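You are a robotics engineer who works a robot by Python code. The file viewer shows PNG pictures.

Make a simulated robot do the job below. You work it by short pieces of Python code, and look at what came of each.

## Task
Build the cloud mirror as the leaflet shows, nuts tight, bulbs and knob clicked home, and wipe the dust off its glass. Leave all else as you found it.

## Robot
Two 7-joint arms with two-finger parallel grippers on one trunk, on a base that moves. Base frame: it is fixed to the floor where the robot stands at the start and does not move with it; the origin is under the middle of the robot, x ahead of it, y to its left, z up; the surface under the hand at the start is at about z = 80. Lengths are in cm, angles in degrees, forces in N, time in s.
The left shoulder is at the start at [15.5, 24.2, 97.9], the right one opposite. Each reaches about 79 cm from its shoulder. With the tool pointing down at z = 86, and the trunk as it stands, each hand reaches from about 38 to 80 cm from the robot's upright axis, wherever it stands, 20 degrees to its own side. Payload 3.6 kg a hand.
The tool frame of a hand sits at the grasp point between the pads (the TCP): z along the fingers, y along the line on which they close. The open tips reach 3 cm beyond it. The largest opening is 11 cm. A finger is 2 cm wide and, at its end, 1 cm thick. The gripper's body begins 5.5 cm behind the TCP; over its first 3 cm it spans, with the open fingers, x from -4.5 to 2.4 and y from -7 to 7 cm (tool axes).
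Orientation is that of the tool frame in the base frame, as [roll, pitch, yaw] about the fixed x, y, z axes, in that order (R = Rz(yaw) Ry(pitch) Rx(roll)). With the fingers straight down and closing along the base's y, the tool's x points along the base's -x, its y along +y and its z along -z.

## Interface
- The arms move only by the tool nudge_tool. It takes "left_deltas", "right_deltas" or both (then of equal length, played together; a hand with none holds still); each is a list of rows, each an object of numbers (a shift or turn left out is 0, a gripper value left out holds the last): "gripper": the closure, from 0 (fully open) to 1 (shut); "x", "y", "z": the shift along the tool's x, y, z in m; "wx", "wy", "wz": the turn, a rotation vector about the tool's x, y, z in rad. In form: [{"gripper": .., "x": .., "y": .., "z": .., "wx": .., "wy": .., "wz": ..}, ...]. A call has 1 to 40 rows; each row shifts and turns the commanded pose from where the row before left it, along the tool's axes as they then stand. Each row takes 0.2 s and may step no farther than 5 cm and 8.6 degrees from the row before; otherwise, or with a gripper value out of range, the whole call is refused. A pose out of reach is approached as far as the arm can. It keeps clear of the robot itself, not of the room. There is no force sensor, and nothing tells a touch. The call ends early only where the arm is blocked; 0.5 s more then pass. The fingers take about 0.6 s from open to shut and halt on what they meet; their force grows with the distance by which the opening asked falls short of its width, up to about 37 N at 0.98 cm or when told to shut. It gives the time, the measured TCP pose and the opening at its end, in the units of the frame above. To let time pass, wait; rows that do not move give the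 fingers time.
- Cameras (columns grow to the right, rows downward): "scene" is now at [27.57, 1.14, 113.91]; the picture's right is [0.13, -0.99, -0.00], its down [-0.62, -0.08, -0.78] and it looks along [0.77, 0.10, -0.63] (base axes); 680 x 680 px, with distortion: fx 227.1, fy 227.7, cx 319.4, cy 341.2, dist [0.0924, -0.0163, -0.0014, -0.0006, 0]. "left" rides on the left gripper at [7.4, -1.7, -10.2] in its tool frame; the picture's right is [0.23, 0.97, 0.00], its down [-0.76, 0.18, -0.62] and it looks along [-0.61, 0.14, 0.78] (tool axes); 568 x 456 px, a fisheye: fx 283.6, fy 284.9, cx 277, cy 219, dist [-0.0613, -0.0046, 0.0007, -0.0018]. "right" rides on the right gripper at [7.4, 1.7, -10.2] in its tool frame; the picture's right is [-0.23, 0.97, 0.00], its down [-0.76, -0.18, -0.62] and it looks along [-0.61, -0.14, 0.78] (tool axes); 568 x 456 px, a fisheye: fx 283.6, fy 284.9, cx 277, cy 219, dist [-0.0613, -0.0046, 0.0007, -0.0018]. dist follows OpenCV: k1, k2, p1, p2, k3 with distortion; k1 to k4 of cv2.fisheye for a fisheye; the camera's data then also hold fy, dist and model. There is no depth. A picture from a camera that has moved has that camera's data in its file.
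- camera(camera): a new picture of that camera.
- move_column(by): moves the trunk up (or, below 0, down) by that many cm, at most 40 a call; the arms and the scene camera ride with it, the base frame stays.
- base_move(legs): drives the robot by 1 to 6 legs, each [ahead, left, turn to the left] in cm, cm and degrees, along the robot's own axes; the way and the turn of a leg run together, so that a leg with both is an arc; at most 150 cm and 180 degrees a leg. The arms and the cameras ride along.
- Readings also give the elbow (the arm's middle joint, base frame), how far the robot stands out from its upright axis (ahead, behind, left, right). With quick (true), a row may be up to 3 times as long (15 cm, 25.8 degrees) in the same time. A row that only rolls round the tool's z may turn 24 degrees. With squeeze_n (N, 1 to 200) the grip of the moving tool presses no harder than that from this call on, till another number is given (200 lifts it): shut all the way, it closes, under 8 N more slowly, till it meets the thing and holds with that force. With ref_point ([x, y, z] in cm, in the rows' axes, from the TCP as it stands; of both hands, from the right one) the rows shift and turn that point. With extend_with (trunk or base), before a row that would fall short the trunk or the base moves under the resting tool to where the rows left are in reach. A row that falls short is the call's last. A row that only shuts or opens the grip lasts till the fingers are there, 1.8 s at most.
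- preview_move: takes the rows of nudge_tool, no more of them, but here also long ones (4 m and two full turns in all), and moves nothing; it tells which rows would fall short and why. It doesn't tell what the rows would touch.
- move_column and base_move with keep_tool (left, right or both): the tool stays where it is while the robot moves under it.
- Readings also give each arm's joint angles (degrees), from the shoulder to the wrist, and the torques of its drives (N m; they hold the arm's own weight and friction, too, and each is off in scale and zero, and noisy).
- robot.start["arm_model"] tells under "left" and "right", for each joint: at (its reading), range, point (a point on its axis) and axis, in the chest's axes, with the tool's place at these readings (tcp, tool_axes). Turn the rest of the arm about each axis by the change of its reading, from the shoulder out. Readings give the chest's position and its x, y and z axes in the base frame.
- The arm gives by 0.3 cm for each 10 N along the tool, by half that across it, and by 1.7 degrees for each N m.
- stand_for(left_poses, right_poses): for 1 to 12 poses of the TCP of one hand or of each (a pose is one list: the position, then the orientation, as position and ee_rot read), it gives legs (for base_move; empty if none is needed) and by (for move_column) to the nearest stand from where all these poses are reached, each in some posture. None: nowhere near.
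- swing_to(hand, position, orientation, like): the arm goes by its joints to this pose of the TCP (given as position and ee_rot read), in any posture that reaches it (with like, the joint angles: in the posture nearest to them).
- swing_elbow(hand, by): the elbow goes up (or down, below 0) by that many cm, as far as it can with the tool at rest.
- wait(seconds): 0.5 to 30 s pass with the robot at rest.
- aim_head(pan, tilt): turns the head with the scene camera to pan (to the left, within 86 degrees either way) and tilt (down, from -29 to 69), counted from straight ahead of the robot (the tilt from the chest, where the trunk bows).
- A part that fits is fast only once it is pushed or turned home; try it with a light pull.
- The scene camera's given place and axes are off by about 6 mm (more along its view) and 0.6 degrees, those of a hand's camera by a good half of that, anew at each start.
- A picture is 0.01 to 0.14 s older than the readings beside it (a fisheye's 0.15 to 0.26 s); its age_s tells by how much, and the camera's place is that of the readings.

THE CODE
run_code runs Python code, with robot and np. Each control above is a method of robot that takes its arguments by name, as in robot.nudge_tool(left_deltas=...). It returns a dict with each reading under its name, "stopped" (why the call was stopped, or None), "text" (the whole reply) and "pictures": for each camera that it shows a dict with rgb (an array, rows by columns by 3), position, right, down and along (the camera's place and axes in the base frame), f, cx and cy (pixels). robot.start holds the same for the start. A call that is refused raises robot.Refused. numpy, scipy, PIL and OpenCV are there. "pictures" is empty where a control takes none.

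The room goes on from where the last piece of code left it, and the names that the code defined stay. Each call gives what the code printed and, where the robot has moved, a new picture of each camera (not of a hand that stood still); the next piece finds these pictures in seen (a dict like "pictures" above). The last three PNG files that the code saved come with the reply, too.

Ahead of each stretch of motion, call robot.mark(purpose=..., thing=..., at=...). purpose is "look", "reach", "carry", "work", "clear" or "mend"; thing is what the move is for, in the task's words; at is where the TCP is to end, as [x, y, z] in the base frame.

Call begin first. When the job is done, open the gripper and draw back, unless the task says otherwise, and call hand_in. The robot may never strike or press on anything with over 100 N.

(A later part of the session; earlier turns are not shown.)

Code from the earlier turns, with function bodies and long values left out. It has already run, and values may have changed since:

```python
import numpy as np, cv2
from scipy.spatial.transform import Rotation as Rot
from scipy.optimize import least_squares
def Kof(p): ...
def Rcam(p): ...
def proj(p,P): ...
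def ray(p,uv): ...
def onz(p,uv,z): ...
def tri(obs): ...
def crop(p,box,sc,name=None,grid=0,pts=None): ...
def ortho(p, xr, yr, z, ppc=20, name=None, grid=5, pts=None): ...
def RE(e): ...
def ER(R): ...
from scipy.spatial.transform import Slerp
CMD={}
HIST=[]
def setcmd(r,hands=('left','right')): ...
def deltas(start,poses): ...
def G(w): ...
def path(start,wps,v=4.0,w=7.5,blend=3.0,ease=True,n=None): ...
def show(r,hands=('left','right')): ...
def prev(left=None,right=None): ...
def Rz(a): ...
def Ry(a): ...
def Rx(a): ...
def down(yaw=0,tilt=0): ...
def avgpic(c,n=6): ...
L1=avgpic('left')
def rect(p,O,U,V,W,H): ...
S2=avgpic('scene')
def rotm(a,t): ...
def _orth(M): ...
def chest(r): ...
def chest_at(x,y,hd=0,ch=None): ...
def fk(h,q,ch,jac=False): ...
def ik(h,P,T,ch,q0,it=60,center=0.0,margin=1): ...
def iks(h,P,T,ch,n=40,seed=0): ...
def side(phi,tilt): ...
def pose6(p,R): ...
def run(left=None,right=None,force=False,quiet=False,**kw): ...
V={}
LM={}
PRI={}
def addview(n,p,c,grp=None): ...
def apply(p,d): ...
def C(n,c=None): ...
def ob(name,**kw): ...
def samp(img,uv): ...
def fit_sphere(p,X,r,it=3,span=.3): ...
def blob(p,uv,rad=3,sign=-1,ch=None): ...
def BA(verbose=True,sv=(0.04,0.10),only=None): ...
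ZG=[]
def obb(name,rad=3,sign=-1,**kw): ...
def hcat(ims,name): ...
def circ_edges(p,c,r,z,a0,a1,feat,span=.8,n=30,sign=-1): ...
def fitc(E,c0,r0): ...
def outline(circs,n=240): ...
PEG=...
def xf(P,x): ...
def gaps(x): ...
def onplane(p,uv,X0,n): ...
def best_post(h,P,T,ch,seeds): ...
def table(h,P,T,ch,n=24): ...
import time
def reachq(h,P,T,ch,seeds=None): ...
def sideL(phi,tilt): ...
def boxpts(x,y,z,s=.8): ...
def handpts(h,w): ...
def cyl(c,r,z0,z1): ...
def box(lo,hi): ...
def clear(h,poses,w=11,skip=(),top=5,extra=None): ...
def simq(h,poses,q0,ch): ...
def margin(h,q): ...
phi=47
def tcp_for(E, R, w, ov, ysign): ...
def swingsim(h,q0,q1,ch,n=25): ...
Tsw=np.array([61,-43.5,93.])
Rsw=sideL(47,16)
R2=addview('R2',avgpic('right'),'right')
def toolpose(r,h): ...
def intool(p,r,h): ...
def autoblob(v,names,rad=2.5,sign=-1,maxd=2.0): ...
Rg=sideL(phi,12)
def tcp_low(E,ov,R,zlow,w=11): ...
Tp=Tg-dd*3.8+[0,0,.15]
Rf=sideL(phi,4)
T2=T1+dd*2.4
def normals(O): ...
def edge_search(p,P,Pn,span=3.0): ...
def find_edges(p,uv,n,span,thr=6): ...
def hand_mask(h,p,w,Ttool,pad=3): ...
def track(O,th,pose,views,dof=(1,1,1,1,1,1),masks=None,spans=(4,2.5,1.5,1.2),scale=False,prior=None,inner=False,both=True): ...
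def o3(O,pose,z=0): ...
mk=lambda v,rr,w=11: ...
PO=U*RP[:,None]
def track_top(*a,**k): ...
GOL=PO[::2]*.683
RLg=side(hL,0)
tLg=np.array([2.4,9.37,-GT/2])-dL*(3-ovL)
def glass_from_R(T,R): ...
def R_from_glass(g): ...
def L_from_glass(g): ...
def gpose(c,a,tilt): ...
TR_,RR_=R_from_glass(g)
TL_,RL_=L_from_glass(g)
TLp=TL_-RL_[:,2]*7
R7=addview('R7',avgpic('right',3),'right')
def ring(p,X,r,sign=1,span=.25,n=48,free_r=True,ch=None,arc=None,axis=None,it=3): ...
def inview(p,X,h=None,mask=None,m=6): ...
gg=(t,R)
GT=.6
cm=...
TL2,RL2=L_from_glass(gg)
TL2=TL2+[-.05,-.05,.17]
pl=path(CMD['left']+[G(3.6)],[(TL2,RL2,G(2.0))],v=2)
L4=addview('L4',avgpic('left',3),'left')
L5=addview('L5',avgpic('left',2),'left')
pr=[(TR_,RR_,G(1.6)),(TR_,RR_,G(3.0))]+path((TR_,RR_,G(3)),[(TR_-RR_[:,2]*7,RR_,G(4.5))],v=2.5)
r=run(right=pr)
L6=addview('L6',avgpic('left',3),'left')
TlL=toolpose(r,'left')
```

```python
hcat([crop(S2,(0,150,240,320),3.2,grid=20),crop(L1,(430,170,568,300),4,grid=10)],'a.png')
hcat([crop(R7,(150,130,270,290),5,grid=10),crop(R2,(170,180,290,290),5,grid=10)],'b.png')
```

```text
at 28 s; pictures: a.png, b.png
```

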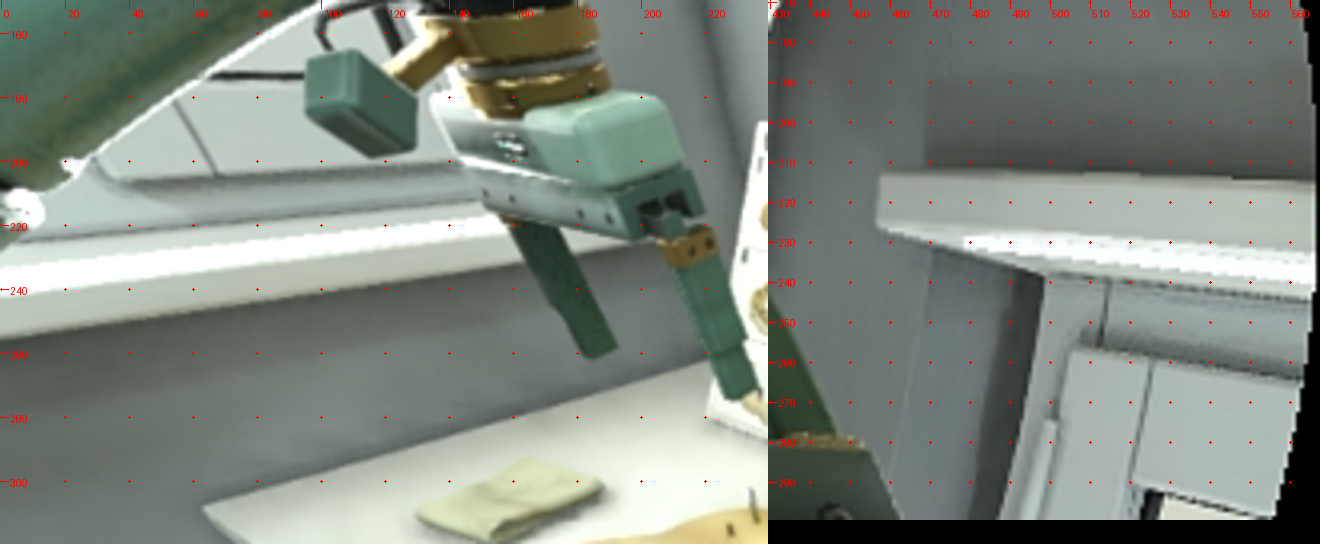

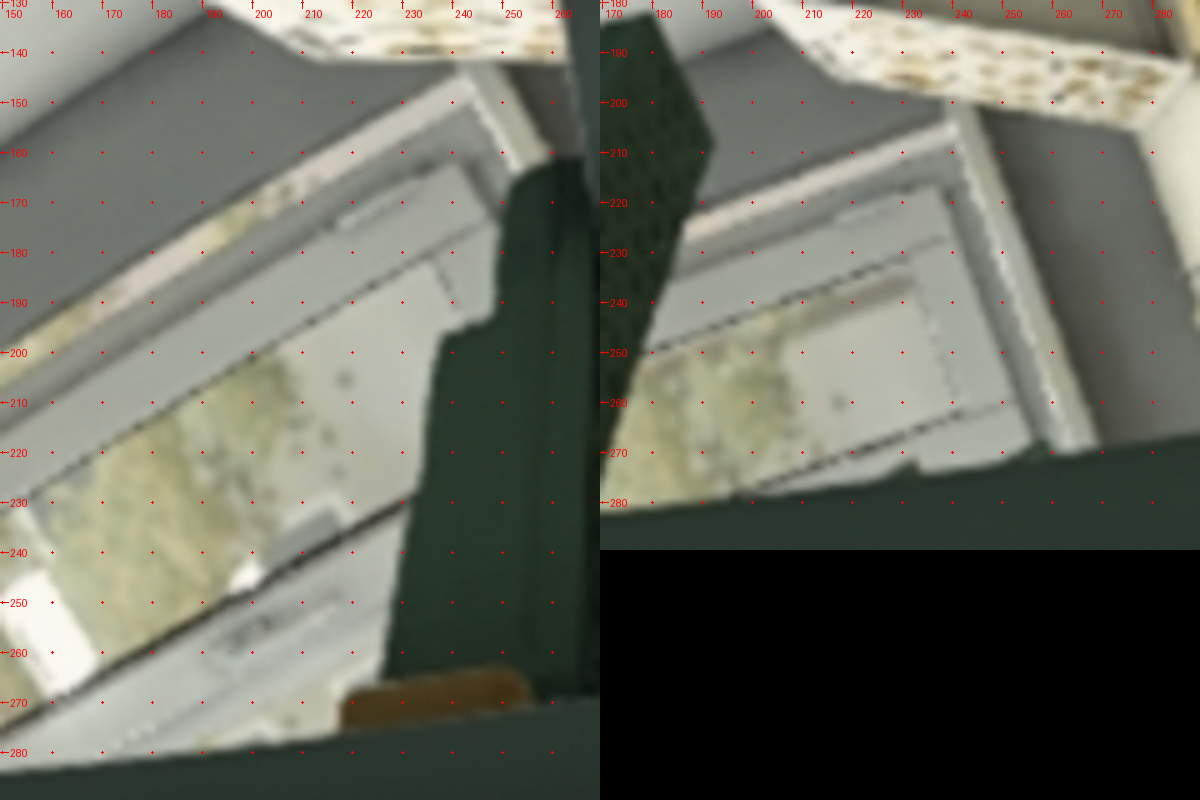

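```python
def plane_of(p,uvs):
    rr=ray(p,uvs); n=np.linalg.svd(rr)[2][-1]; return n,n@np.array(p['position'])
n1,d1=plane_of(C('S2'),[(0,255.5),(100,241),(190,228)]); n2,d2=plane_of(C('L1'),[(458,212.5),(510,213),(560,214.5)])
for x in (0,30,60,80):
    print(x,np.linalg.solve([n1[1:],n2[1:]],[d1-n1[0]*x,d2-n2[0]*x]))
print('table corner',onz(C('S2'),[(63,308),(228,263)],80.35), 'wall floor',onz(C('S1'),[(22,560),(100,500),(195,432)],0))
print('table front',onz(C('S3'),[(0,672),(300,543),(571,440)],80.35))
ch=chest(r)
PC=np.mean([LM['pad'+k] for k in ('NR','NL','FL','FR')],0); PC[2]=LM['sbNR'][2]
parts={k:LM[k][:2] for k in ['nut0','nut1','spc0','bulb0','bulb1','bulb7','knob','spc3','nut3']}
tg={'NL':LM['stNL'][:2],'FL':LM['stFL'][:2],'sL':np.array([52,58.]),'sTR':np.array([65,40.]),'NR':LM['stNR'][:2],'kn':np.array([43,44.])}
sd=[[125,40,-90,95,139,-118,100],[135,5,-100,90,130,-125,100],[120,70,-90,70,130,-125,30]]
print('stand        ',' '.join('%5s'%k for k in list(parts)+list(tg)),' Lplace')
for st in [(0,30,15),(-2,30,20),(2,32,12),(0,28,20),(-3,27,25),(3,30,0)]:
    c=chest_at(*st,ch=ch); row=[]
    for k,P in list(parts.items())+list(tg.items()):
        b=reachq('right',[P[0],P[1],85 if k in parts else 88],down(st[2]),c,sd); row.append('    .' if b is None else '%5d'%b[0])
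    o=[]
    for t_ in (12,45):
        q,e,pts=ik('left',[55.9,52.9,87],side(-107.7,t_),c,[100,66,-85,97,-45,85,-25],center=.1); o.append((round(e,1),round(margin('left',q)),pts[3].round(0).tolist()))
    print(st,' '.join(row),o)
```

```text
0 [128.75  87.74]
30 [110.39  91.06]
60 [92.02 94.37]
80 [79.78 96.57]
table corner [[41.4  92.91 80.35]
 [91.06 86.34 80.35]] wall floor [[ -4.99 103.83   0.  ]
 [ 16.03 101.64  -0.  ]
 [ 53.17  94.98   0.  ]]
table front [[ 36.03  20.39  80.35]
 [ 34.1   -4.38  80.35]
 [ 31.15 -46.51  80.35]]
stand          nut0  nut1  spc0 bulb0 bulb1 bulb7  knob  spc3  nut3    NL    FL    sL   sTR    NR    kn  Lplace
(0, 30, 15)     7     7    25    17    18    36    32    35    36    10    10     4    26    21    22 [(np.float64(0.0), 51, [33.0, 76.0, 93.0]), (np.float64(0.0), 52, [33.0, 77.0, 99.0])]
(-2, 30, 20)     8     8    25    18    19    33     .    37    36    19    20    14    26    21    22 [(np.float64(0.0), 33, [33.0, 71.0, 94.0]), (np.float64(0.0), 37, [32.0, 73.0, 99.0])]
(2, 32, 12)     5     5    25    15    16    36    30    36    36     9    12     4    25    20    22 [(np.float64(0.0), 60, [34.0, 80.0, 92.0]), (np.float64(0.0), 57, [35.0, 80.0, 98.0])]
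(0, 28, 20)     4     4    24    13    14    36    36    35    35    15    18    10    25    20    22 [(np.float64(0.0), 40, [33.0, 73.0, 93.0]), (np.float64(0.0), 43, [32.0, 74.0, 99.0])]
(-3, 27, 25)     7     7    24    17    18    38    22    36    37    22    23    17    26    21    22 [(np.float64(1.9), 13, [31.0, 64.0, 94.0]), (np.float64(0.0), 19, [31.0, 64.0, 99.0])]
(3, 30, 0)    16    14    27    24    23    35    37    33    34     .     .     .     6    22    10 [(np.float64(0.0), 54, [35.0, 81.0, 93.0]), (np.float64(0.0), 44, [35.0, 81.0, 97.0])]
at 28 s; pictures: none, as the robot has not moved
```

```python
ST=(0,29.5,18)
def rel(P,R): return Rz(-ST[2])@(np.array(P,float)-[ST[0],ST[1],0]),Rz(-ST[2])@R
qR=r['right_joint angles']; qL=r['left_joint angles']
Pr,Rr=rel([54,15,100],down(90)); print(Pr)
pr=path(CMD['right']+[G(4.5)],[(CMD['right'][0]+[-5,-7,1.5],Slerp([0,1],Rot.from_matrix([CMD['right'][1],Rr]))(.3).as_matrix(),G(5)),(Pr,Rr,G(7))],w=8)
print(len(pr),prev(right=pr),clear('right',pr)); print(simq('right',pr,qR,ch)[-1])
gnow=(TlL[0]-TlL[1]@RLg.T@tLg,TlL[1]@RLg.T); GW=o3(GOL,gnow)
print('right hand to glass',min(np.linalg.norm((np.vstack(list(handpts('right',5).values()))@p[1].T+p[0])[::5,None]-GW[None,::3],axis=2).min() for p in pr))
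heldL=(np.c_[GOL[::4],np.full(45,-GT)]-tLg)@RLg
Pl,Rl=rel([55.5,53,97],side(-107.7,16)); print(Pl)
for seed in ([100,60,-85,97,-45,85,-25],[125,50,-110,97,-20,80,-25]):
    q1,e,pts=ik('left',Pl,Rl,ch,seed,center=.03); print(q1,e,pts[3],pts[5])
    sw=swingsim('left',qL,q1,ch,13); print(clear('left',sw,w=.6,extra=heldL))
    for p_,R_ in sw[::2]: print('   ',p_,'glass c',p_+R_@[0,0,10.3],'normal',R_[:,1])
```

```text
[ 46.88 -30.48 100.  ]
14 every row is in reach [(('tip', 'bulb6'), (11.3, 8)), (('tip', 'bulb5'), (11.89, 7)), (('tip', 'bulb7'), (11.95, 13)), (('body', 'bulb5'), (12.34, 0)), (('tip', 'frame'), (12.72, 0))]
(array([ 160.,   62., -107.,  112., -109.,  134.,  110.]), np.float64(0.0), array([ 28., -50., 110.]))
right hand to glass 5.03509693820283
[60.05  5.2  97.  ]
[114.27  23.16 -83.6   57.6  -55.76 113.99 -31.34] 2.4763324801067377e-14 [45.47 33.79 98.9 ] [ 70.72  20.02 102.24]
[(('held', 'bulb4'), (5.51, 12)), (('held', 'wall'), (6.23, 3)), (('held', 'bulb3'), (6.77, 12)), (('wrist', 'leaflet'), (6.95, 12)), (('held', 'frame'), (7.46, 1))]
    [62.72 -3.32 99.26] glass c [72.51 -3.17 96.04] normal [0.31 0.18 0.94]
    [ 66.91  -8.63 101.1 ] glass c [ 76.15 -12.25  98.37] normal [0.38 0.32 0.87]
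    [ 68.74 -12.36 105.52] glass c [ 76.21 -19.43 104.96] normal [0.34 0.29 0.89]
    [ 67.56 -12.96 108.09] glass c [ 71.77 -22.32 109.01] normal [0.18 0.17 0.97]
    [ 64.86 -10.16 106.18] glass c [ 65.22 -20.45 106.49] normal [-0.04  0.03  1.  ]
    [ 62.25  -3.78 101.16] glass c [ 59.19 -13.48  99.51] normal [-0.18 -0.11  0.98]
    [60.05  5.2  97.  ] glass c [54.27 -2.84 94.16] normal [-0.16 -0.22  0.96]
[121.18  23.05 -98.49  57.6  -43.03 111.86 -36.93] 4.500251447264044e-14 [ 45.23  33.74 101.73] [ 70.72  20.02 102.24]
[(('held', 'bulb4'), (5.51, 12)), (('held', 'wall'), (5.86, 3)), (('held', 'frame'), (6.72, 1)), (('held', 'bulb3'), (6.77, 12)), (('held', 'bulb5'), (6.79, 11))]
    [62.72 -3.32 99.26] glass c [72.51 -3.17 96.04] normal [0.31 0.18 0.94]
    [67.12 -8.02 99.83] glass c [ 76.37 -11.34  96.75] normal [0.39 0.27 0.88]
    [ 69.35 -11.68 102.91] glass c [ 76.99 -18.45 101.51] normal [0.36 0.21 0.91]
    [ 68.56 -12.58 104.85] glass c [ 73.13 -21.8  104.71] normal [0.19 0.08 0.98]
    [ 65.8   -9.99 103.38] glass c [ 66.56 -20.24 102.82] normal [-0.02 -0.06  1.  ]
    [62.69 -3.67 99.63] glass c [ 59.82 -13.34  97.56] normal [-0.17 -0.16  0.97]
    [60.05  5.2  97.  ] glass c [54.27 -2.84 94.16] normal [-0.16 -0.22  0.96]
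at 28 s; pictures: scene
```

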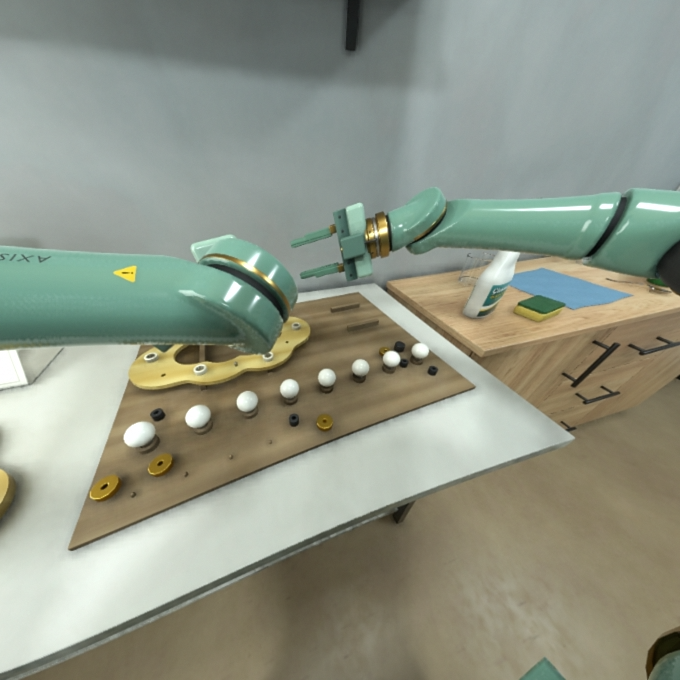

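```python
Pm,Rm=np.array([61,8,100.]),side(-48,14)
N=14
pl=[(TL2,RL2)]*3+path(CMD['left'],[(Pm,Rm)],n=N-3)
sq=simq('left',pl,qL,ch); print(sq[-1]); print(prev(pl,pr))
dmin=[]
for a,b in zip(pl,pr):
    GWk=heldL@a[1].T+a[0]; dmin.append(np.linalg.norm((np.vstack(list(handpts('right',6).values()))@b[1].T+b[0])[::5,None]-GWk[None],axis=2).min())
print(np.round(dmin,1))
Pl,Rl=rel([55.5,53,98],side(-107.7,16))
q1,e,pts=ik('left',Pl,Rl,ch,[121,23,-98,58,-43,112,-37]); print(q1)
sw=swingsim('left',sq[-1][0],q1,ch,13); print(clear('left',sw,w=.6,extra=heldL))
for p_,R_ in sw[::2]: print('   ',p_,'glass c',p_+R_@[0,0,10.3],'normal',R_[:,1])
```

```text
(array([126.,  54., -92., 123.,  59., -32., -29.]), np.float64(0.0), array([ 36.,  48., 102.]))
every row is in reach
[ 5.4  6.6  8.2 10.3 12.2 13.8 15.7 17.2 18.9 20.7 22.7 24.3 25.3 25.6]
[121.97  22.9  -98.01  57.21 -43.13 112.52 -36.25]
[(('held', 'bulb4'), (6.5, 12)), (('wrist', 'leaflet'), (7.38, 12)), (('held', 'bulb3'), (7.64, 12)), (('body', 'frame'), (8.99, 12)), (('body', 'bulb0'), (9.18, 0))]
    [61.14  8.28 99.92] glass c [67.89  0.92 97.41] normal [ 0.17 -0.18  0.97]
    [ 63.6    5.37 104.47] glass c [ 69.16  -3.3  104.4 ] normal [-0.03 -0.03  1.  ]
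    [ 63.91   3.16 106.84] glass c [ 67.3   -6.48 108.13] normal [-0.19  0.07  0.98]
    [ 62.94   1.8  106.52] glass c [ 63.68  -8.4  107.79] normal [-0.28  0.1   0.96]
    [ 61.65   1.66 104.03] glass c [ 59.78  -8.46 104.13] normal [-0.3   0.07  0.95]
    [ 60.63   2.94 100.68] glass c [56.56 -6.39 99.15] normal [-0.26 -0.04  0.96]
    [60.04  5.2  98.  ] glass c [54.26 -2.84 95.17] normal [-0.16 -0.22  0.96]
at 28 s; pictures: scene
```

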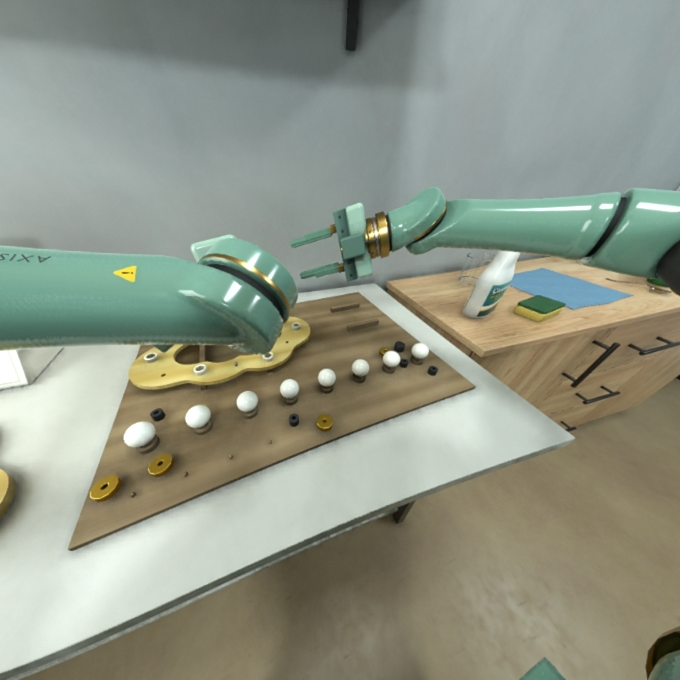

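```python
robot.mark(purpose='carry',thing='glass',at=[55.5,53,98])
r=run(left=pl,right=pr)
qL=r['left_joint angles']; ch=chest(r)
q1,e,pts=ik('left',Pl,Rl,ch,[121,23,-98,58,-43,112,-37])
sw=swingsim('left',qL,q1,ch,13); c=clear('left',sw,w=.6,extra=heldL); print(c); assert c[0][1][0]>4 and r['left_grip_width']>.5
r=robot.swing_to(hand='left',position=Pl.tolist(),orientation=ER(Rl).tolist(),like=q1.tolist()); CMD['left']=[Pl,Rl]; show(r)
r=robot.aim_head(pan=-8,tilt=48)
S10=addview('S10',avgpic('scene'),'scene'); TlL=toolpose(r,'left'); print(r['text'])
gnow=(TlL[0]-TlL[1]@RLg.T@tLg,TlL[1]@RLg.T)
u=proj(C('S10'),o3(GOL,gnow)); c0=u.mean(0).astype(int)
crop(S10,(c0[0]-130,c0[1]-110,c0[0]+110,c0[1]+90),5,'a.png',pts=u)
```

```text
t 32.4 stopped None
left [60.9, 7.89, 99.96] [104.2, 0.2, 41.9] w 0.56 q [132.0, 53.5, -98.7, 123.2, 55.9, -28.5, -25.0] cmd-meas [0.1  0.11 0.04] [-0.  -0.3  0.1]
right [46.88, -30.46, 100.08] [179.9, -0.1, -108.0] w 6.97 q [168.2, 60.1, -116.6, 112.2, -102.7, 127.4, 111.8] cmd-meas [-0.   -0.02 -0.08] [ 0.1 -0.1  0. ]
[(('held', 'bulb4'), (6.5, 12)), (('wrist', 'leaflet'), (7.38, 12)), (('held', 'bulb3'), (7.64, 12)), (('body', 'frame'), (8.99, 12)), (('body', 'bulb0'), (9.35, 0))]
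t 36.0 stopped None
left [60.03, 5.2, 98.04] [106.5, -0.1, -35.5] w 0.56 q [120.9, 23.0, -96.0, 57.2, -45.3, 112.5, -35.3] cmd-meas [ 0.02 -0.   -0.04] [-0.3  0.4 -0.2]
right [46.88, -30.44, 100.07] [179.9, -0.1, -108.1] w 6.97 q [167.7, 60.1, -116.6, 112.3, -102.6, 127.0, 112.2] cmd-meas [-0.   -0.04 -0.07] [ 0.1 -0.1  0.1]
clock: 37.2
left_position: [60.04, 5.23, 98.05]
left_ee_rot: [106.1, -0.2, -35.5]
left_grip_width: 0.56
left_joint angles: [120.7, 23.1, -95.8, 57.1, -45.0, 112.6, -35.5]
left_joint torques: [13.83, 0.28, 5.4, -0.62, 1.2, 0.61, -0.02]
left_elbow: [45.24, 33.81, 101.98]
right_position: [46.89, -30.42, 100.08]
right_ee_rot: [179.9, -0.1, -108.1]
right_grip_width: 6.97
right_joint angles: [167.7, 60.1, -116.6, 112.3, -102.6, 127.0, 112.2]
right_joint torques: [8.67, -5.61, 6.61, -3.09, 0.1, -0.07, -0.03]
right_elbow: [26.71, -49.99, 111.63]
trunk travel left (down, up): [-9.7, 66.6]
robot x, y, heading: [0.3, 0.15, -0.2]
stands out: [76.2, 28.0, 40.6, 57.3]
chest position: [13.69, 0.0, 98.55]
chest axes: [[0.9249, 0.0, -0.3801], [0.0, 1.0, 0.0001], [0.3801, -0.0001, 0.9249]]
head pan, tilt: [-8.0, 48.0]
at 37 s; pictures: scene, right, left, a.png
```

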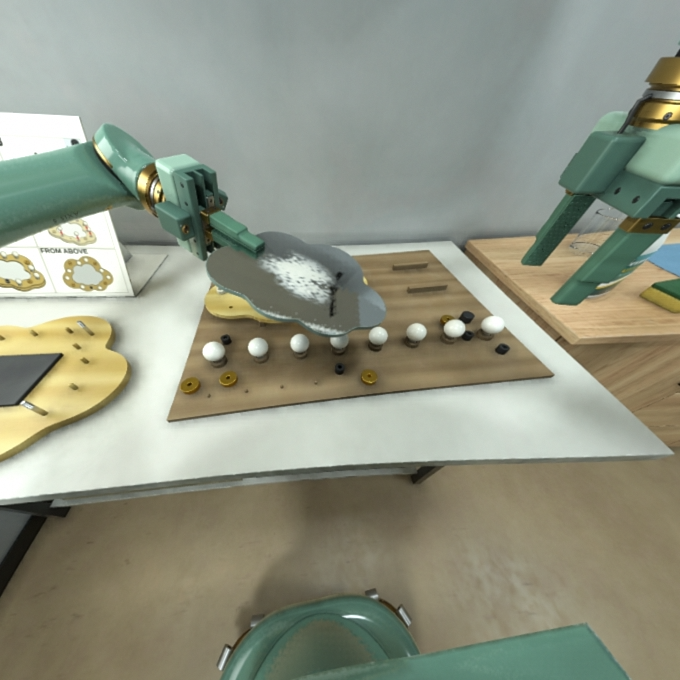

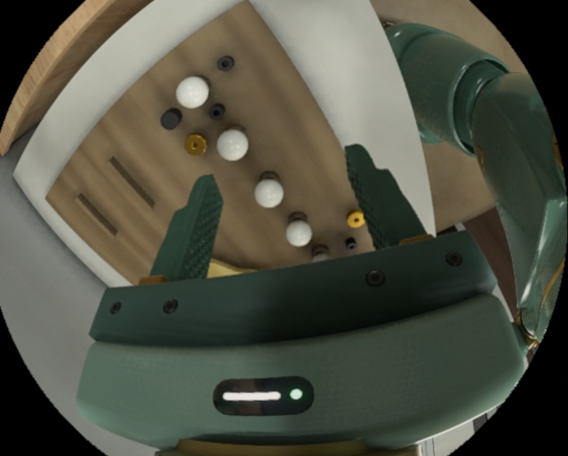

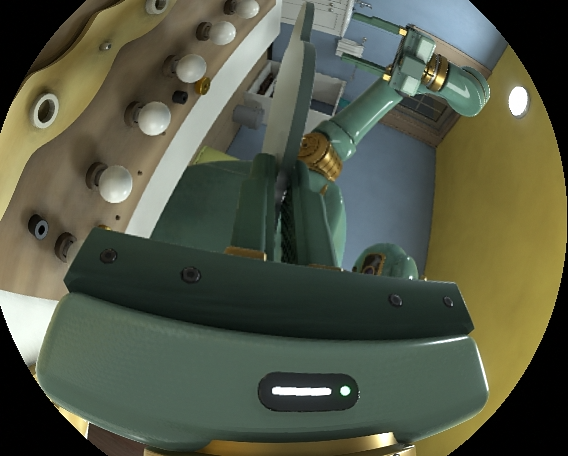

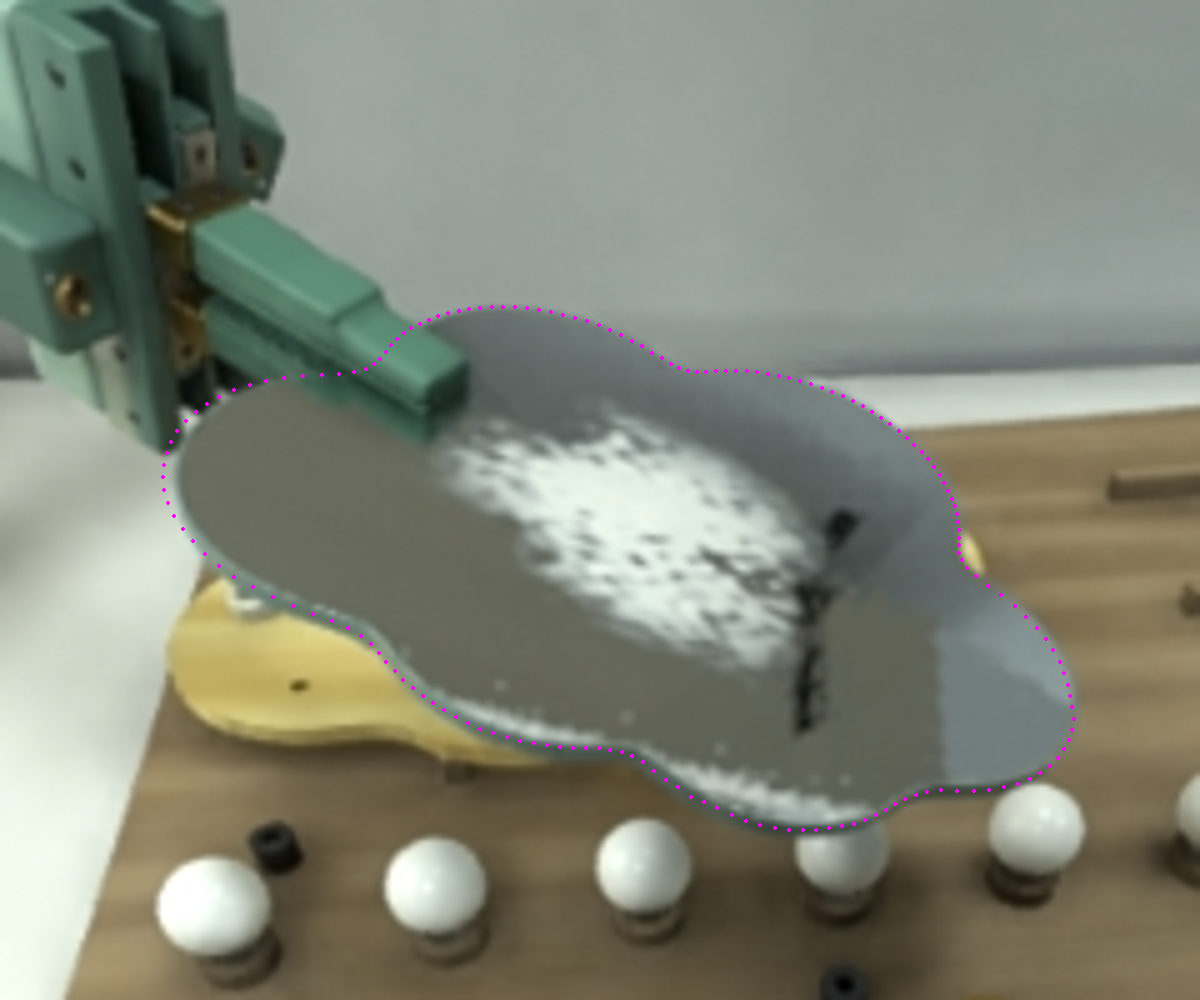

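```python
R9=addview('R9',avgpic('right'),'right'); L7=addview('L7',avgpic('left'),'left'); rA=r
th=np.radians(ST[2]); a,b=np.sin(th)/th,(1-np.cos(th))/th
leg=np.linalg.solve([[a,-b],[b,a]],[ST[0],ST[1]]); print(leg)
robot.mark(purpose='carry',thing='glass',at=[55.5,53,98])
r=robot.base_move(legs=[[float(leg[0]),float(leg[1]),18.0]]); print(r['text'])
S11=addview('S11',avgpic('scene'),'scene'); R10=addview('R10',avgpic('right'),'right'); L8=addview('L8',avgpic('left'),'left')
for v in ('S11','R10','L8'):
    for i in range(8):
        X=LM['bulb%d'%i]
        if inview(C(v),X,m=15):
            try:
                uv,a_,n,sd_=fit_sphere(C(v),X,1.55); print(v,i,uv,uv-proj(C(v),X)[0],n,round(sd_,2))
            except Exception as e: pass
```

```text
[ 4.63 29.26]
clock: 39.3
left_position: [55.62, 53.03, 98.06]
left_ee_rot: [106.2, -0.2, -17.7]
left_grip_width: 0.56
left_joint angles: [120.7, 23.0, -95.8, 57.1, -45.0, 112.6, -35.5]
left_joint torques: [14.03, 0.05, 5.43, -1.04, 1.14, 0.65, -0.08]
left_elbow: [32.62, 75.5, 102.24]
right_position: [53.92, 15.02, 99.98]
right_ee_rot: [179.9, -0.1, -90.2]
right_grip_width: 6.97
right_joint angles: [167.8, 60.1, -116.6, 112.3, -102.6, 127.0, 112.2]
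right_joint torques: [8.38, -5.44, 6.73, -2.58, 0.17, -0.17, 0.0]
right_elbow: [40.39, -9.55, 111.64]
trunk travel left (down, up): [-9.9, 66.4]
robot x, y, heading: [0.18, 29.77, 18.0]
stands out: [76.2, 31.6, 40.5, 57.4]
chest position: [13.0, 33.83, 98.65]
chest axes: [[0.8803, 0.2841, -0.3798], [-0.3068, 0.9518, 0.0009], [0.3618, 0.1157, 0.9251]]
head pan, tilt: [-8.0, 48.0]
S11 0 [500.64 360.86] [0.24 0.07] 69 0.11
S11 1 [554.95 367.97] [0.29 0.05] 69 0.1
S11 2 [613.91 375.79] [0.22 0.2 ] 66 0.07
R10 0 [282.77  79.09] [-0.21 -1.03] 69 0.13
L8 0 [272.86  19.29] [-0.35  0.71] 51 0.24
at 39 s; pictures: scene, right, left
```

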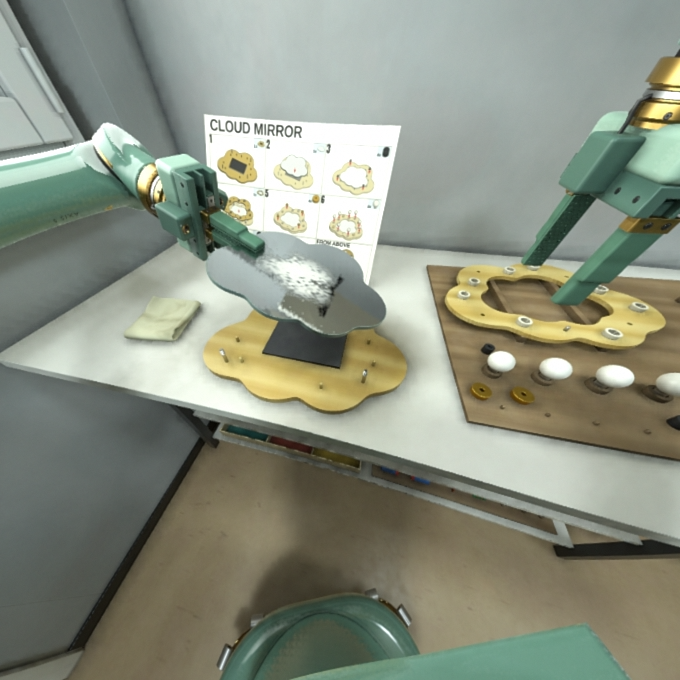

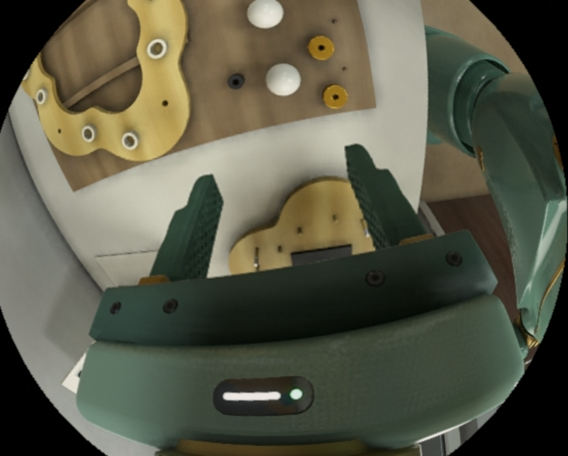

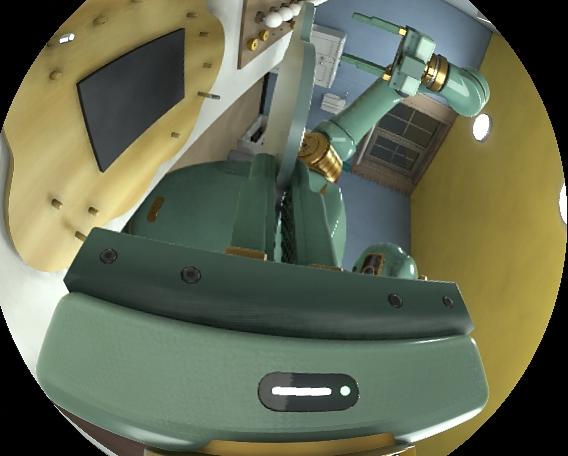

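```python
def carry_cmd(r_old,r_new):
    for h in ('left','right'):
        t0,R0=toolpose(r_old,h); t1,R1=toolpose(r_new,h); D=R1@R0.T
        CMD[h]=[t1+D@(CMD[h][0]-t0),D@CMD[h][1]]
carry_cmd(rA,r); show(r); ch=chest(r)
def autoview(v,mask=None,skip=(),bulbs=True):
    p=C(v); log=[]
    for k,X in list(LM.items()):
        if k in GONE or k in skip or not inview(p,X,mask=mask,m=9): continue
        dist=np.linalg.norm(X-p['position']); ppc=p['f']/dist; u0=proj(p,X)[0]; el=(p['position'][2]-X[2])/dist
        try:
            if k.startswith('bulb') and bulbs:
                u,a_,n,sd_=fit_sphere(p,X,1.55); ok=n>50 and sd_<.25
            elif k.startswith('sock') and ppc>7 and el>.45:
                Xf,rr,q=ring(p,X,.69); u=proj(p,Xf)[0]; ok=q[1]<.02 and abs(rr-.69)<.06
            elif k.startswith('hole') and el>.4:
                u=blob(p,u0,max(2.2,.45*ppc)); ok=True
            elif k.startswith('nut') and el>.6:
                u=blob(p,u0,max(2.2,.5*ppc)); ok=True
            elif k.startswith('spc') and el>.7 and ppc>8:
                Xf,rr,q=ring(p,X,.33,span=.15); u=proj(p,Xf)[0]; ok=q[1]<.025
            else: continue
        except Exception as e: continue
        ok=ok and np.linalg.norm(u-u0)<max(1.5,.2*ppc)
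        if ok: ob(k,**{v:u})
        log.append('%s%s(%.1f,%.1f)'%('' if ok else 'X',k,*(u-u0)))
    print(v,' '.join(log))
GONE=set()
mR=hand_mask('right',C('R10'),7,toolpose(r,'right'),8)
autoview('R9',mR); autoview('R10',mR); autoview('L7',hand_mask('left',C('L8'),.6,toolpose(r,'left'),12)); autoview('S11',hand_mask('right',C('S11'),7,toolpose(r,'right'),5))
autoview('S10',skip=[k for k in LM if k[:4] in('sock','hole') and k!='holeNL']+['bulb3'])
PEG3=np.c_[(PEG-[52.86,43.63])+PC[:2],np.full(10,81.55)]
names=['padNR','padNL','padFL','padFR','sbNR','sbNL','sbFR','sbFL','stNR','stNL','stFR','stFL']
pts=np.vstack([[LM[k] for k in names],PEG3])
crop(L8,(20,0,235,275),4.2,'a.png',grid=10,pts=proj(C('L8'),pts))
crop(S11,(195,305,415,420),6,'b.png',grid=10,pts=proj(C('S11'),pts))
crop(R10,(220,170,390,280),7,'c.png',grid=10,pts=proj(C('R10'),pts))
```

```text
t 39.3 stopped None
left [55.62, 53.03, 98.06] [106.2, -0.2, -17.7] w 0.56 q [120.7, 23.0, -95.8, 57.1, -45.0, 112.6, -35.5] cmd-meas [ 0.01 -0.03 -0.05] [-0.   0.2 -0.2]
right [53.92, 15.02, 99.98] [179.9, -0.1, -90.2] w 6.97 q [167.8, 60.1, -116.6, 112.3, -102.6, 127.0, 112.2] cmd-meas [ 0.   -0.06 -0.08] [ 0.1 -0.1  0.1]
R9 bulb4(0.2,-0.3) bulb6(0.4,-0.4) bulb7(0.7,-0.3) bulb5(0.2,-0.5) nut3(0.8,-0.3) spc2(0.8,-0.2) spc3(1.1,-0.2)
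R10 bulb0(-0.2,-1.0) bulb1(-0.1,-0.5) holeNL(0.5,-1.3) holeFL(0.3,-1.1) sockNL(0.4,-1.2) sockL(-0.7,-0.8) sockLT(0.1,-1.0) XsockTL(0.6,-1.0) nut0(-0.3,-0.7) nut1(-0.6,-0.9) spc0(0.2,-1.0)
L7 bulb1(-0.9,0.4) bulb2(-1.1,0.7) bulb3(-1.3,0.6) bulb4(-1.3,0.6) sockNL(-0.2,0.7)
S11 bulb2(0.2,0.2)
S10 bulb0(0.2,-0.1) bulb1(0.2,-0.1) bulb2(0.2,-0.1) bulb4(-0.1,0.1) bulb6(-0.1,-0.0) bulb7(-0.2,0.1) bulb5(-0.0,0.0) holeNL(-0.3,0.1) nut0(0.1,-0.2) nut1(0.2,-0.1) nut2(0.2,-0.0)
at 39 s; pictures: a.png, b.png, c.png
```

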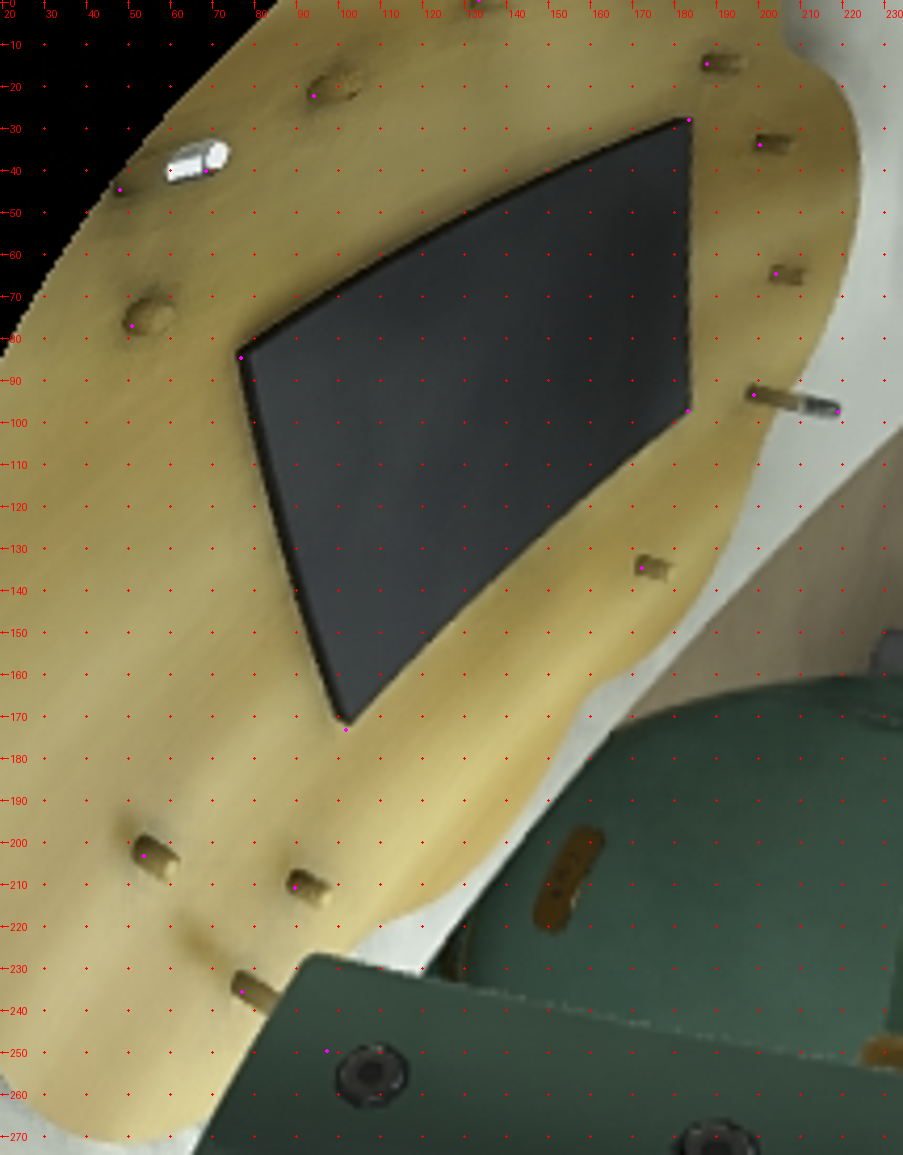

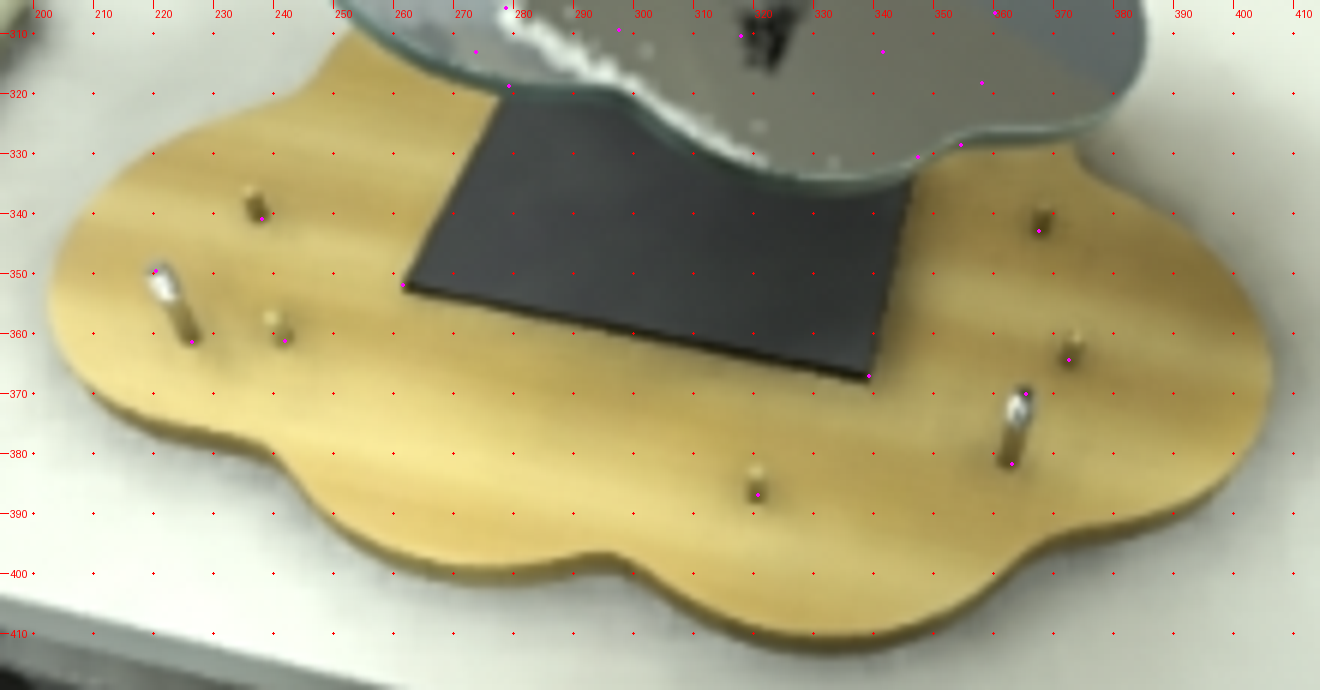

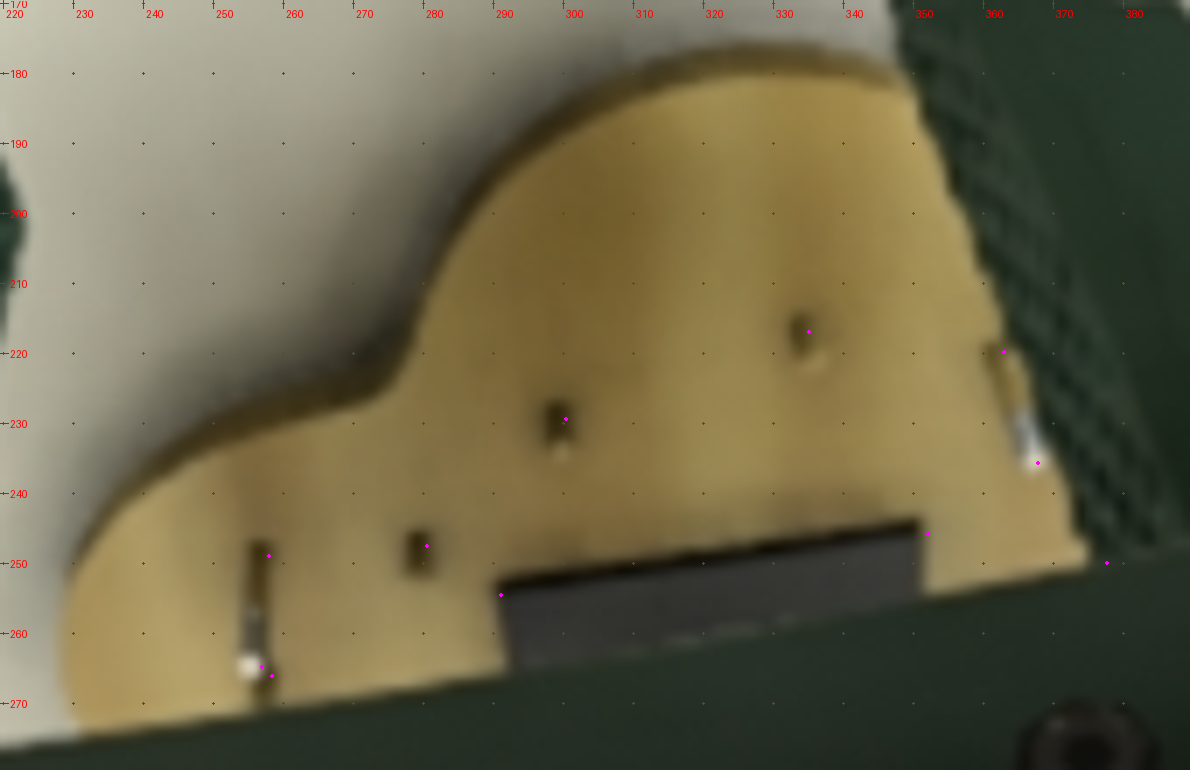

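```python
ob('padNR',L8=(184,96.7),S11=(339.3,367),R10=(351,244.7)); ob('padNL',L8=(102.2,171.8),S11=(261.8,352)); ob('padFL',L8=(77,83.5)); ob('padFR',L8=(184,27.7),R10=(290.4,253.7))
ob('stFL',L8=(71,36.7)); ob('stNR',L8=(218.7,96.8),S11=(364.8,370.3),R10=(367.2,235.4)); ob('stNL',S11=(220.4,350)); ob('stFR',R10=(255.1,264.6))
ob('sbNR',L8=(198.7,93),S11=(362.6,381.5),R10=(362,219.7)); ob('sbNL',L8=(76.8,234),S11=(226.4,361)); ob('sbFR',R10=(256.7,248.2))
PT={0:dict(L8=(96,212.3),S11=(239.5,357.3),L2=(383.5,45.3),L0=(494,208.5)),1:dict(L8=(59,205.5),S11=(236,336.5),L2=(391.6,88),L0=(489,232.5)),2:dict(L8=(58.3,75.6),L2=(330.5,142.5)),
3:dict(L8=(102.5,19.5),L2=(287,148)),4:dict(L2=(250,144.6)),5:dict(L2=(208,137)),6:dict(L2=(184.8,102.5),R10=(279.5,252.3)),7:dict(L2=(164.7,73.5),R10=(300,233.7)),8:dict(L2=(159.8,33),R10=(336,221),S11=(374,360.6),L0=(366,193)),9:dict(L8=(178,135.5),S11=(320.4,383),L0=(441.8,168))}
for i,o in PT.items(): ob('peg%d'%i,**o)
PRI['peg4']=(82.6,.3); PRI['peg5']=(82.6,.3); ZG.append('peg')
t0=time.time(); BA(only=['bulb','tray','hole','sb','st','nut','spc','knob','peg','pad','sock']); print(time.time()-t0)
```

```text
scene [ 0.08 -0.05 -0.64  0.33  0.2  -0.57] +- [0.04 0.06 0.05 0.08 0.06 0.05]
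left [-0.05  0.28  0.03 -0.13  0.06  0.2 ] +- [0.04 0.04 0.04 0.07 0.07 0.06]
right [-0.24  0.05 -0.   -0.33  0.21  0.19] +- [0.04 0.04 0.04 0.07 0.06 0.06]
L0 24 rms 0.33 [-0.01  0.01 -0.02 -0.01 -0.07 -0.02] [('sockNR', (np.float64(0.4), np.float64(1.6)))]
L1 1 rms 0.15 [ 0.    0.01  0.01 -0.07  0.02 -0.02] []
L2 32 rms 0.27 [-0.04 -0.02  0.07 -0.02 -0.04  0.01] [('stFL', (np.float64(-1.1), np.float64(0.3)))]
L3 6 rms 0.20 [ 0.   -0.02 -0.03  0.08 -0.01  0.03] []
L7 5 rms 0.09 [ 0.04 -0.02  0.    0.04  0.12  0.1 ] []
L8 13 rms 0.22 [ 0.01  0.05 -0.03 -0.04 -0.02 -0.07] []
R0 10 rms 0.19 [-0.01  0.01 -0.01 -0.06 -0.13  0.03] []
R1 23 rms 0.16 [-0.02 -0.06 -0.    0.09  0.05 -0.01] []
R10 19 rms 0.23 [ 0.01  0.02 -0.    0.    0.07 -0.07] []
R2 7 rms 0.24 [-0.   -0.03  0.01  0.06  0.04  0.05] []
R7 7 rms 0.16 [ 0.03  0.05  0.02 -0.14  0.05  0.07] []
R9 7 rms 0.10 [-0.02  0.01 -0.01 -0.01 -0.05 -0.05] []
S0 16 rms 0.30 [ 0.   -0.01 -0.02  0.   -0.01  0.02] [('trayNL', (np.float64(-1.5), np.float64(-0.2)))]
S1 32 rms 0.31 [ 0.   -0.   -0.02 -0.01  0.03  0.01] [('trayNL', (np.float64(-1.7), np.float64(-0.8)))]
S10 11 rms 0.10 [-0.01 -0.   -0.02  0.01 -0.   -0.01] []
S11 11 rms 0.28 [ 0.02 -0.    0.02 -0.02  0.02 -0.02] []
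S2 5 rms 0.06 [ 0.01  0.01  0.01 -0.01  0.    0.  ] []
S3 32 rms 0.23 [-0.01  0.01  0.02  0.04 -0.02 -0.03] [('tableFR', (np.float64(1.1), np.float64(-0.2)))]
S4 15 rms 0.11 [-0.01 -0.01  0.    0.01 -0.02 -0.01] []
bulb0 [52.87 12.49 83.74] +- [0.03 0.03 0.04] 10
bulb1 [52.89  5.51 83.74] +- [0.03 0.03 0.04] 8
bulb2 [52.89 -1.49 83.74] +- [0.03 0.03 0.04] 9
bulb3 [52.91 -8.49 83.74] +- [0.03 0.03 0.04] 10
bulb4 [ 52.92 -15.49  83.74] +- [0.03 0.03 0.04] 12
bulb6 [ 52.95 -29.46  83.75] +- [0.04 0.04 0.04] 7
bulb7 [ 52.95 -36.42  83.75] +- [0.04 0.05 0.04] 6
bulb5 [ 52.94 -22.48  83.74] +- [0.04 0.04 0.04] 7
holeNL [64.99 11.45 83.03] +- [0.04 0.03 0.05] 9
holeNR [ 66.53 -11.69  83.03] +- [0.04 0.04 0.04] 8
holeFL [81.29  8.19 83.02] +- [0.06 0.04 0.05] 8
holeFR [81.41 -9.11 83.04] +- [0.06 0.05 0.05] 8
sockNL [63.61  5.45 83.77] +- [0.03 0.03 0.04] 8
sockL [70.5  13.8  83.76] +- [0.05 0.04 0.05] 5
sockLT [75.86 10.66 83.76] +- [0.06 0.04 0.05] 5
sockTL [81.83  2.03 83.75] +- [0.06 0.05 0.05] 5
sockTR [84.24 -3.61 83.76] +- [0.09 0.06 0.05] 4
sockRT [ 76.37 -12.03  83.75] +- [0.04 0.04 0.04] 5
sockR [ 71.27 -15.29  83.74] +- [0.04 0.04 0.04] 6
sockNR [62.71 -6.79 83.77] +- [0.04 0.03 0.04] 7
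nut0 [48.08 15.64 82.08] +- [0.03 0.03 0.04] 6
nut1 [48.51 10.19 82.07] +- [0.03 0.03 0.05] 5
nut2 [ 45.91 -12.13  82.07] +- [0.04 0.04 0.05] 5
nut3 [ 57.07 -31.35  82.08] +- [0.04 0.04 0.04] 5
spc0 [57.52 11.86 82.05] +- [0.04 0.03 0.05] 4
spc1 [48.32 -7.77 82.05] +- [0.04 0.04 0.05] 3
spc2 [ 52.88 -33.    82.04] +- [0.04 0.04 0.05] 4
spc3 [ 49.07 -36.87  82.06] +- [0.04 0.05 0.05] 4
knob [ 57.63 -35.48  82.11] +- [0.07 0.06 0.07] 3
trayNL [43.38 17.87 80.67] +- [0.05 0.05 0.1 ] 4
trayNR [ 43.53 -41.92  80.67] +- [0.07 0.13 0.1 ] 2
trayFR [ 87.49 -41.88  80.68] +- [0.23 0.1  0.1 ] 2
padNR [48.25 36.93 81.92] +- [0.04 0.04 0.05] 6
padNL [49.02 50.77 81.92] +- [0.04 0.05 0.05] 5
padFL [57.93 50.33 81.92] +- [0.04 0.05 0.05] 4
padFR [57.07 36.41 81.93] +- [0.04 0.05 0.05] 4
sbNR [46.42 32.91 81.49] +- [0.04 0.04 0.05] 5
sbNL [46.31 56.08 81.5 ] +- [0.05 0.05 0.05] 5
sbFR [61.54 34.61 81.49] +- [0.05 0.05 0.05] 4
sbFL [62.36 51.8  81.5 ] +- [0.07 0.06 0.06] 2
stNR [46.49 32.98 84.55] +- [0.03 0.04 0.05] 6
stNL [46.34 56.16 84.52] +- [0.05 0.06 0.05] 4
stFR [61.57 34.61 84.55] +- [0.05 0.05 0.05] 3
stFL [62.38 51.72 84.55] +- [0.04 0.05 0.05] 3
peg0 [46.82 53.57 82.49] +- [0.05 0.05 0.05] 4
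peg1 [51.11 56.18 82.5 ] +- [0.05 0.05 0.05] 4
peg2 [59.79 52.05 82.51] +- [0.04 0.05 0.05] 2
peg3 [61.93 47.47 82.48] +- [0.04 0.05 0.05] 2
peg4 [62.47 43.18 82.5 ] +- [0.06 0.05 0.05] 1
peg5 [62.41 38.17 82.5 ] +- [0.06 0.05 0.05] 1
peg6 [58.34 35.1  82.5 ] +- [0.05 0.05 0.05] 2
peg7 [54.99 32.45 82.49] +- [0.04 0.05 0.05] 2
peg8 [50.17 31.41 82.5 ] +- [0.04 0.04 0.05] 4
peg9 [44.31 39.52 82.49] +- [0.05 0.05 0.05] 3
18.073317289352417
at 39 s; pictures: none, as the robot has not moved
```

```python
PC=np.mean([LM['pad'+k] for k in ('NR','NL','FL','FR')],0); PC[2]=81.5
d=LM['padNL']+LM['padFL']-LM['padNR']-LM['padFR']; PY=np.degrees(np.arctan2(-d[0],d[1])); print(PC,PY)
PG=np.array([LM['peg%d'%i][:2] for i in range(10)])
def pegg(O,x):
    W=O@Rz(x[2])[:2,:2].T+x[:2]; Nn=normals(W); i=np.linalg.norm(PG[:,None]-W[None],axis=2).argmin(1)
    return ((PG-W[i])*Nn[i]).sum(1)
for s_ in (.66,.67,.68):
    s=least_squares(lambda x:pegg(PO*s_,x)-x[3],[PC[0],PC[1],PY,.4]); print(s_,s.x,pegg(PO*s_,s.x))
TlL=toolpose(r,'left')
for v,TT in (('S10',toolpose(rA,'left')),('S11',TlL)):
    gnow=(TT[0]-TT[1]@RLg.T@tLg,TT[1]@RLg.T)
    m=hand_mask('left',C(v),.6,TT,2)
    t,R,sc,info=track(GOL,GT,gnow,[C(v)],masks=[m],spans=(3,2,1.5,1.2,1.2),prior=(1,1,.03,.15,.15,3),scale=True)
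    print(v,(t-TT[0])@TT[1],np.degrees(Rot.from_matrix(TT[1].T@R@RLg).as_rotvec()),sc*.683,info, 'nominal',-RLg.T@tLg)
u=proj(C('S11'),np.vstack([o3(GOL*sc,(t,R)),o3(GOL*sc,(t,R),-GT)[60:130]]))
crop(S11,(195,222,400,345),6.5,'a.png',pts=u)
```

```text
[53.07 43.61 81.5 ] -3.3864258806263132
0.66 [53.09 43.64 -3.33  0.68] [0.69 0.78 0.65 0.65 0.64 0.7  0.7  0.66 0.75 0.57]
0.67 [53.1  43.64 -3.3   0.53] [0.55 0.61 0.49 0.52 0.51 0.53 0.56 0.52 0.57 0.45]
0.68 [53.11 43.63 -3.27  0.39] [0.41 0.44 0.34 0.4  0.39 0.37 0.43 0.37 0.39 0.33]
S10 [ 0.13  0.34 10.5 ] [ 0.03  0.51 -0.16] 0.6778223942385715 (216, 0.14) nominal [ 0.01  0.3  10.37]
S11 [ 0.06  0.37 10.64] [-0.04  0.56 -0.29] 0.6786469737009265 (202, 0.13) nominal [ 0.01  0.3  10.37]
at 39 s; pictures: a.png
```

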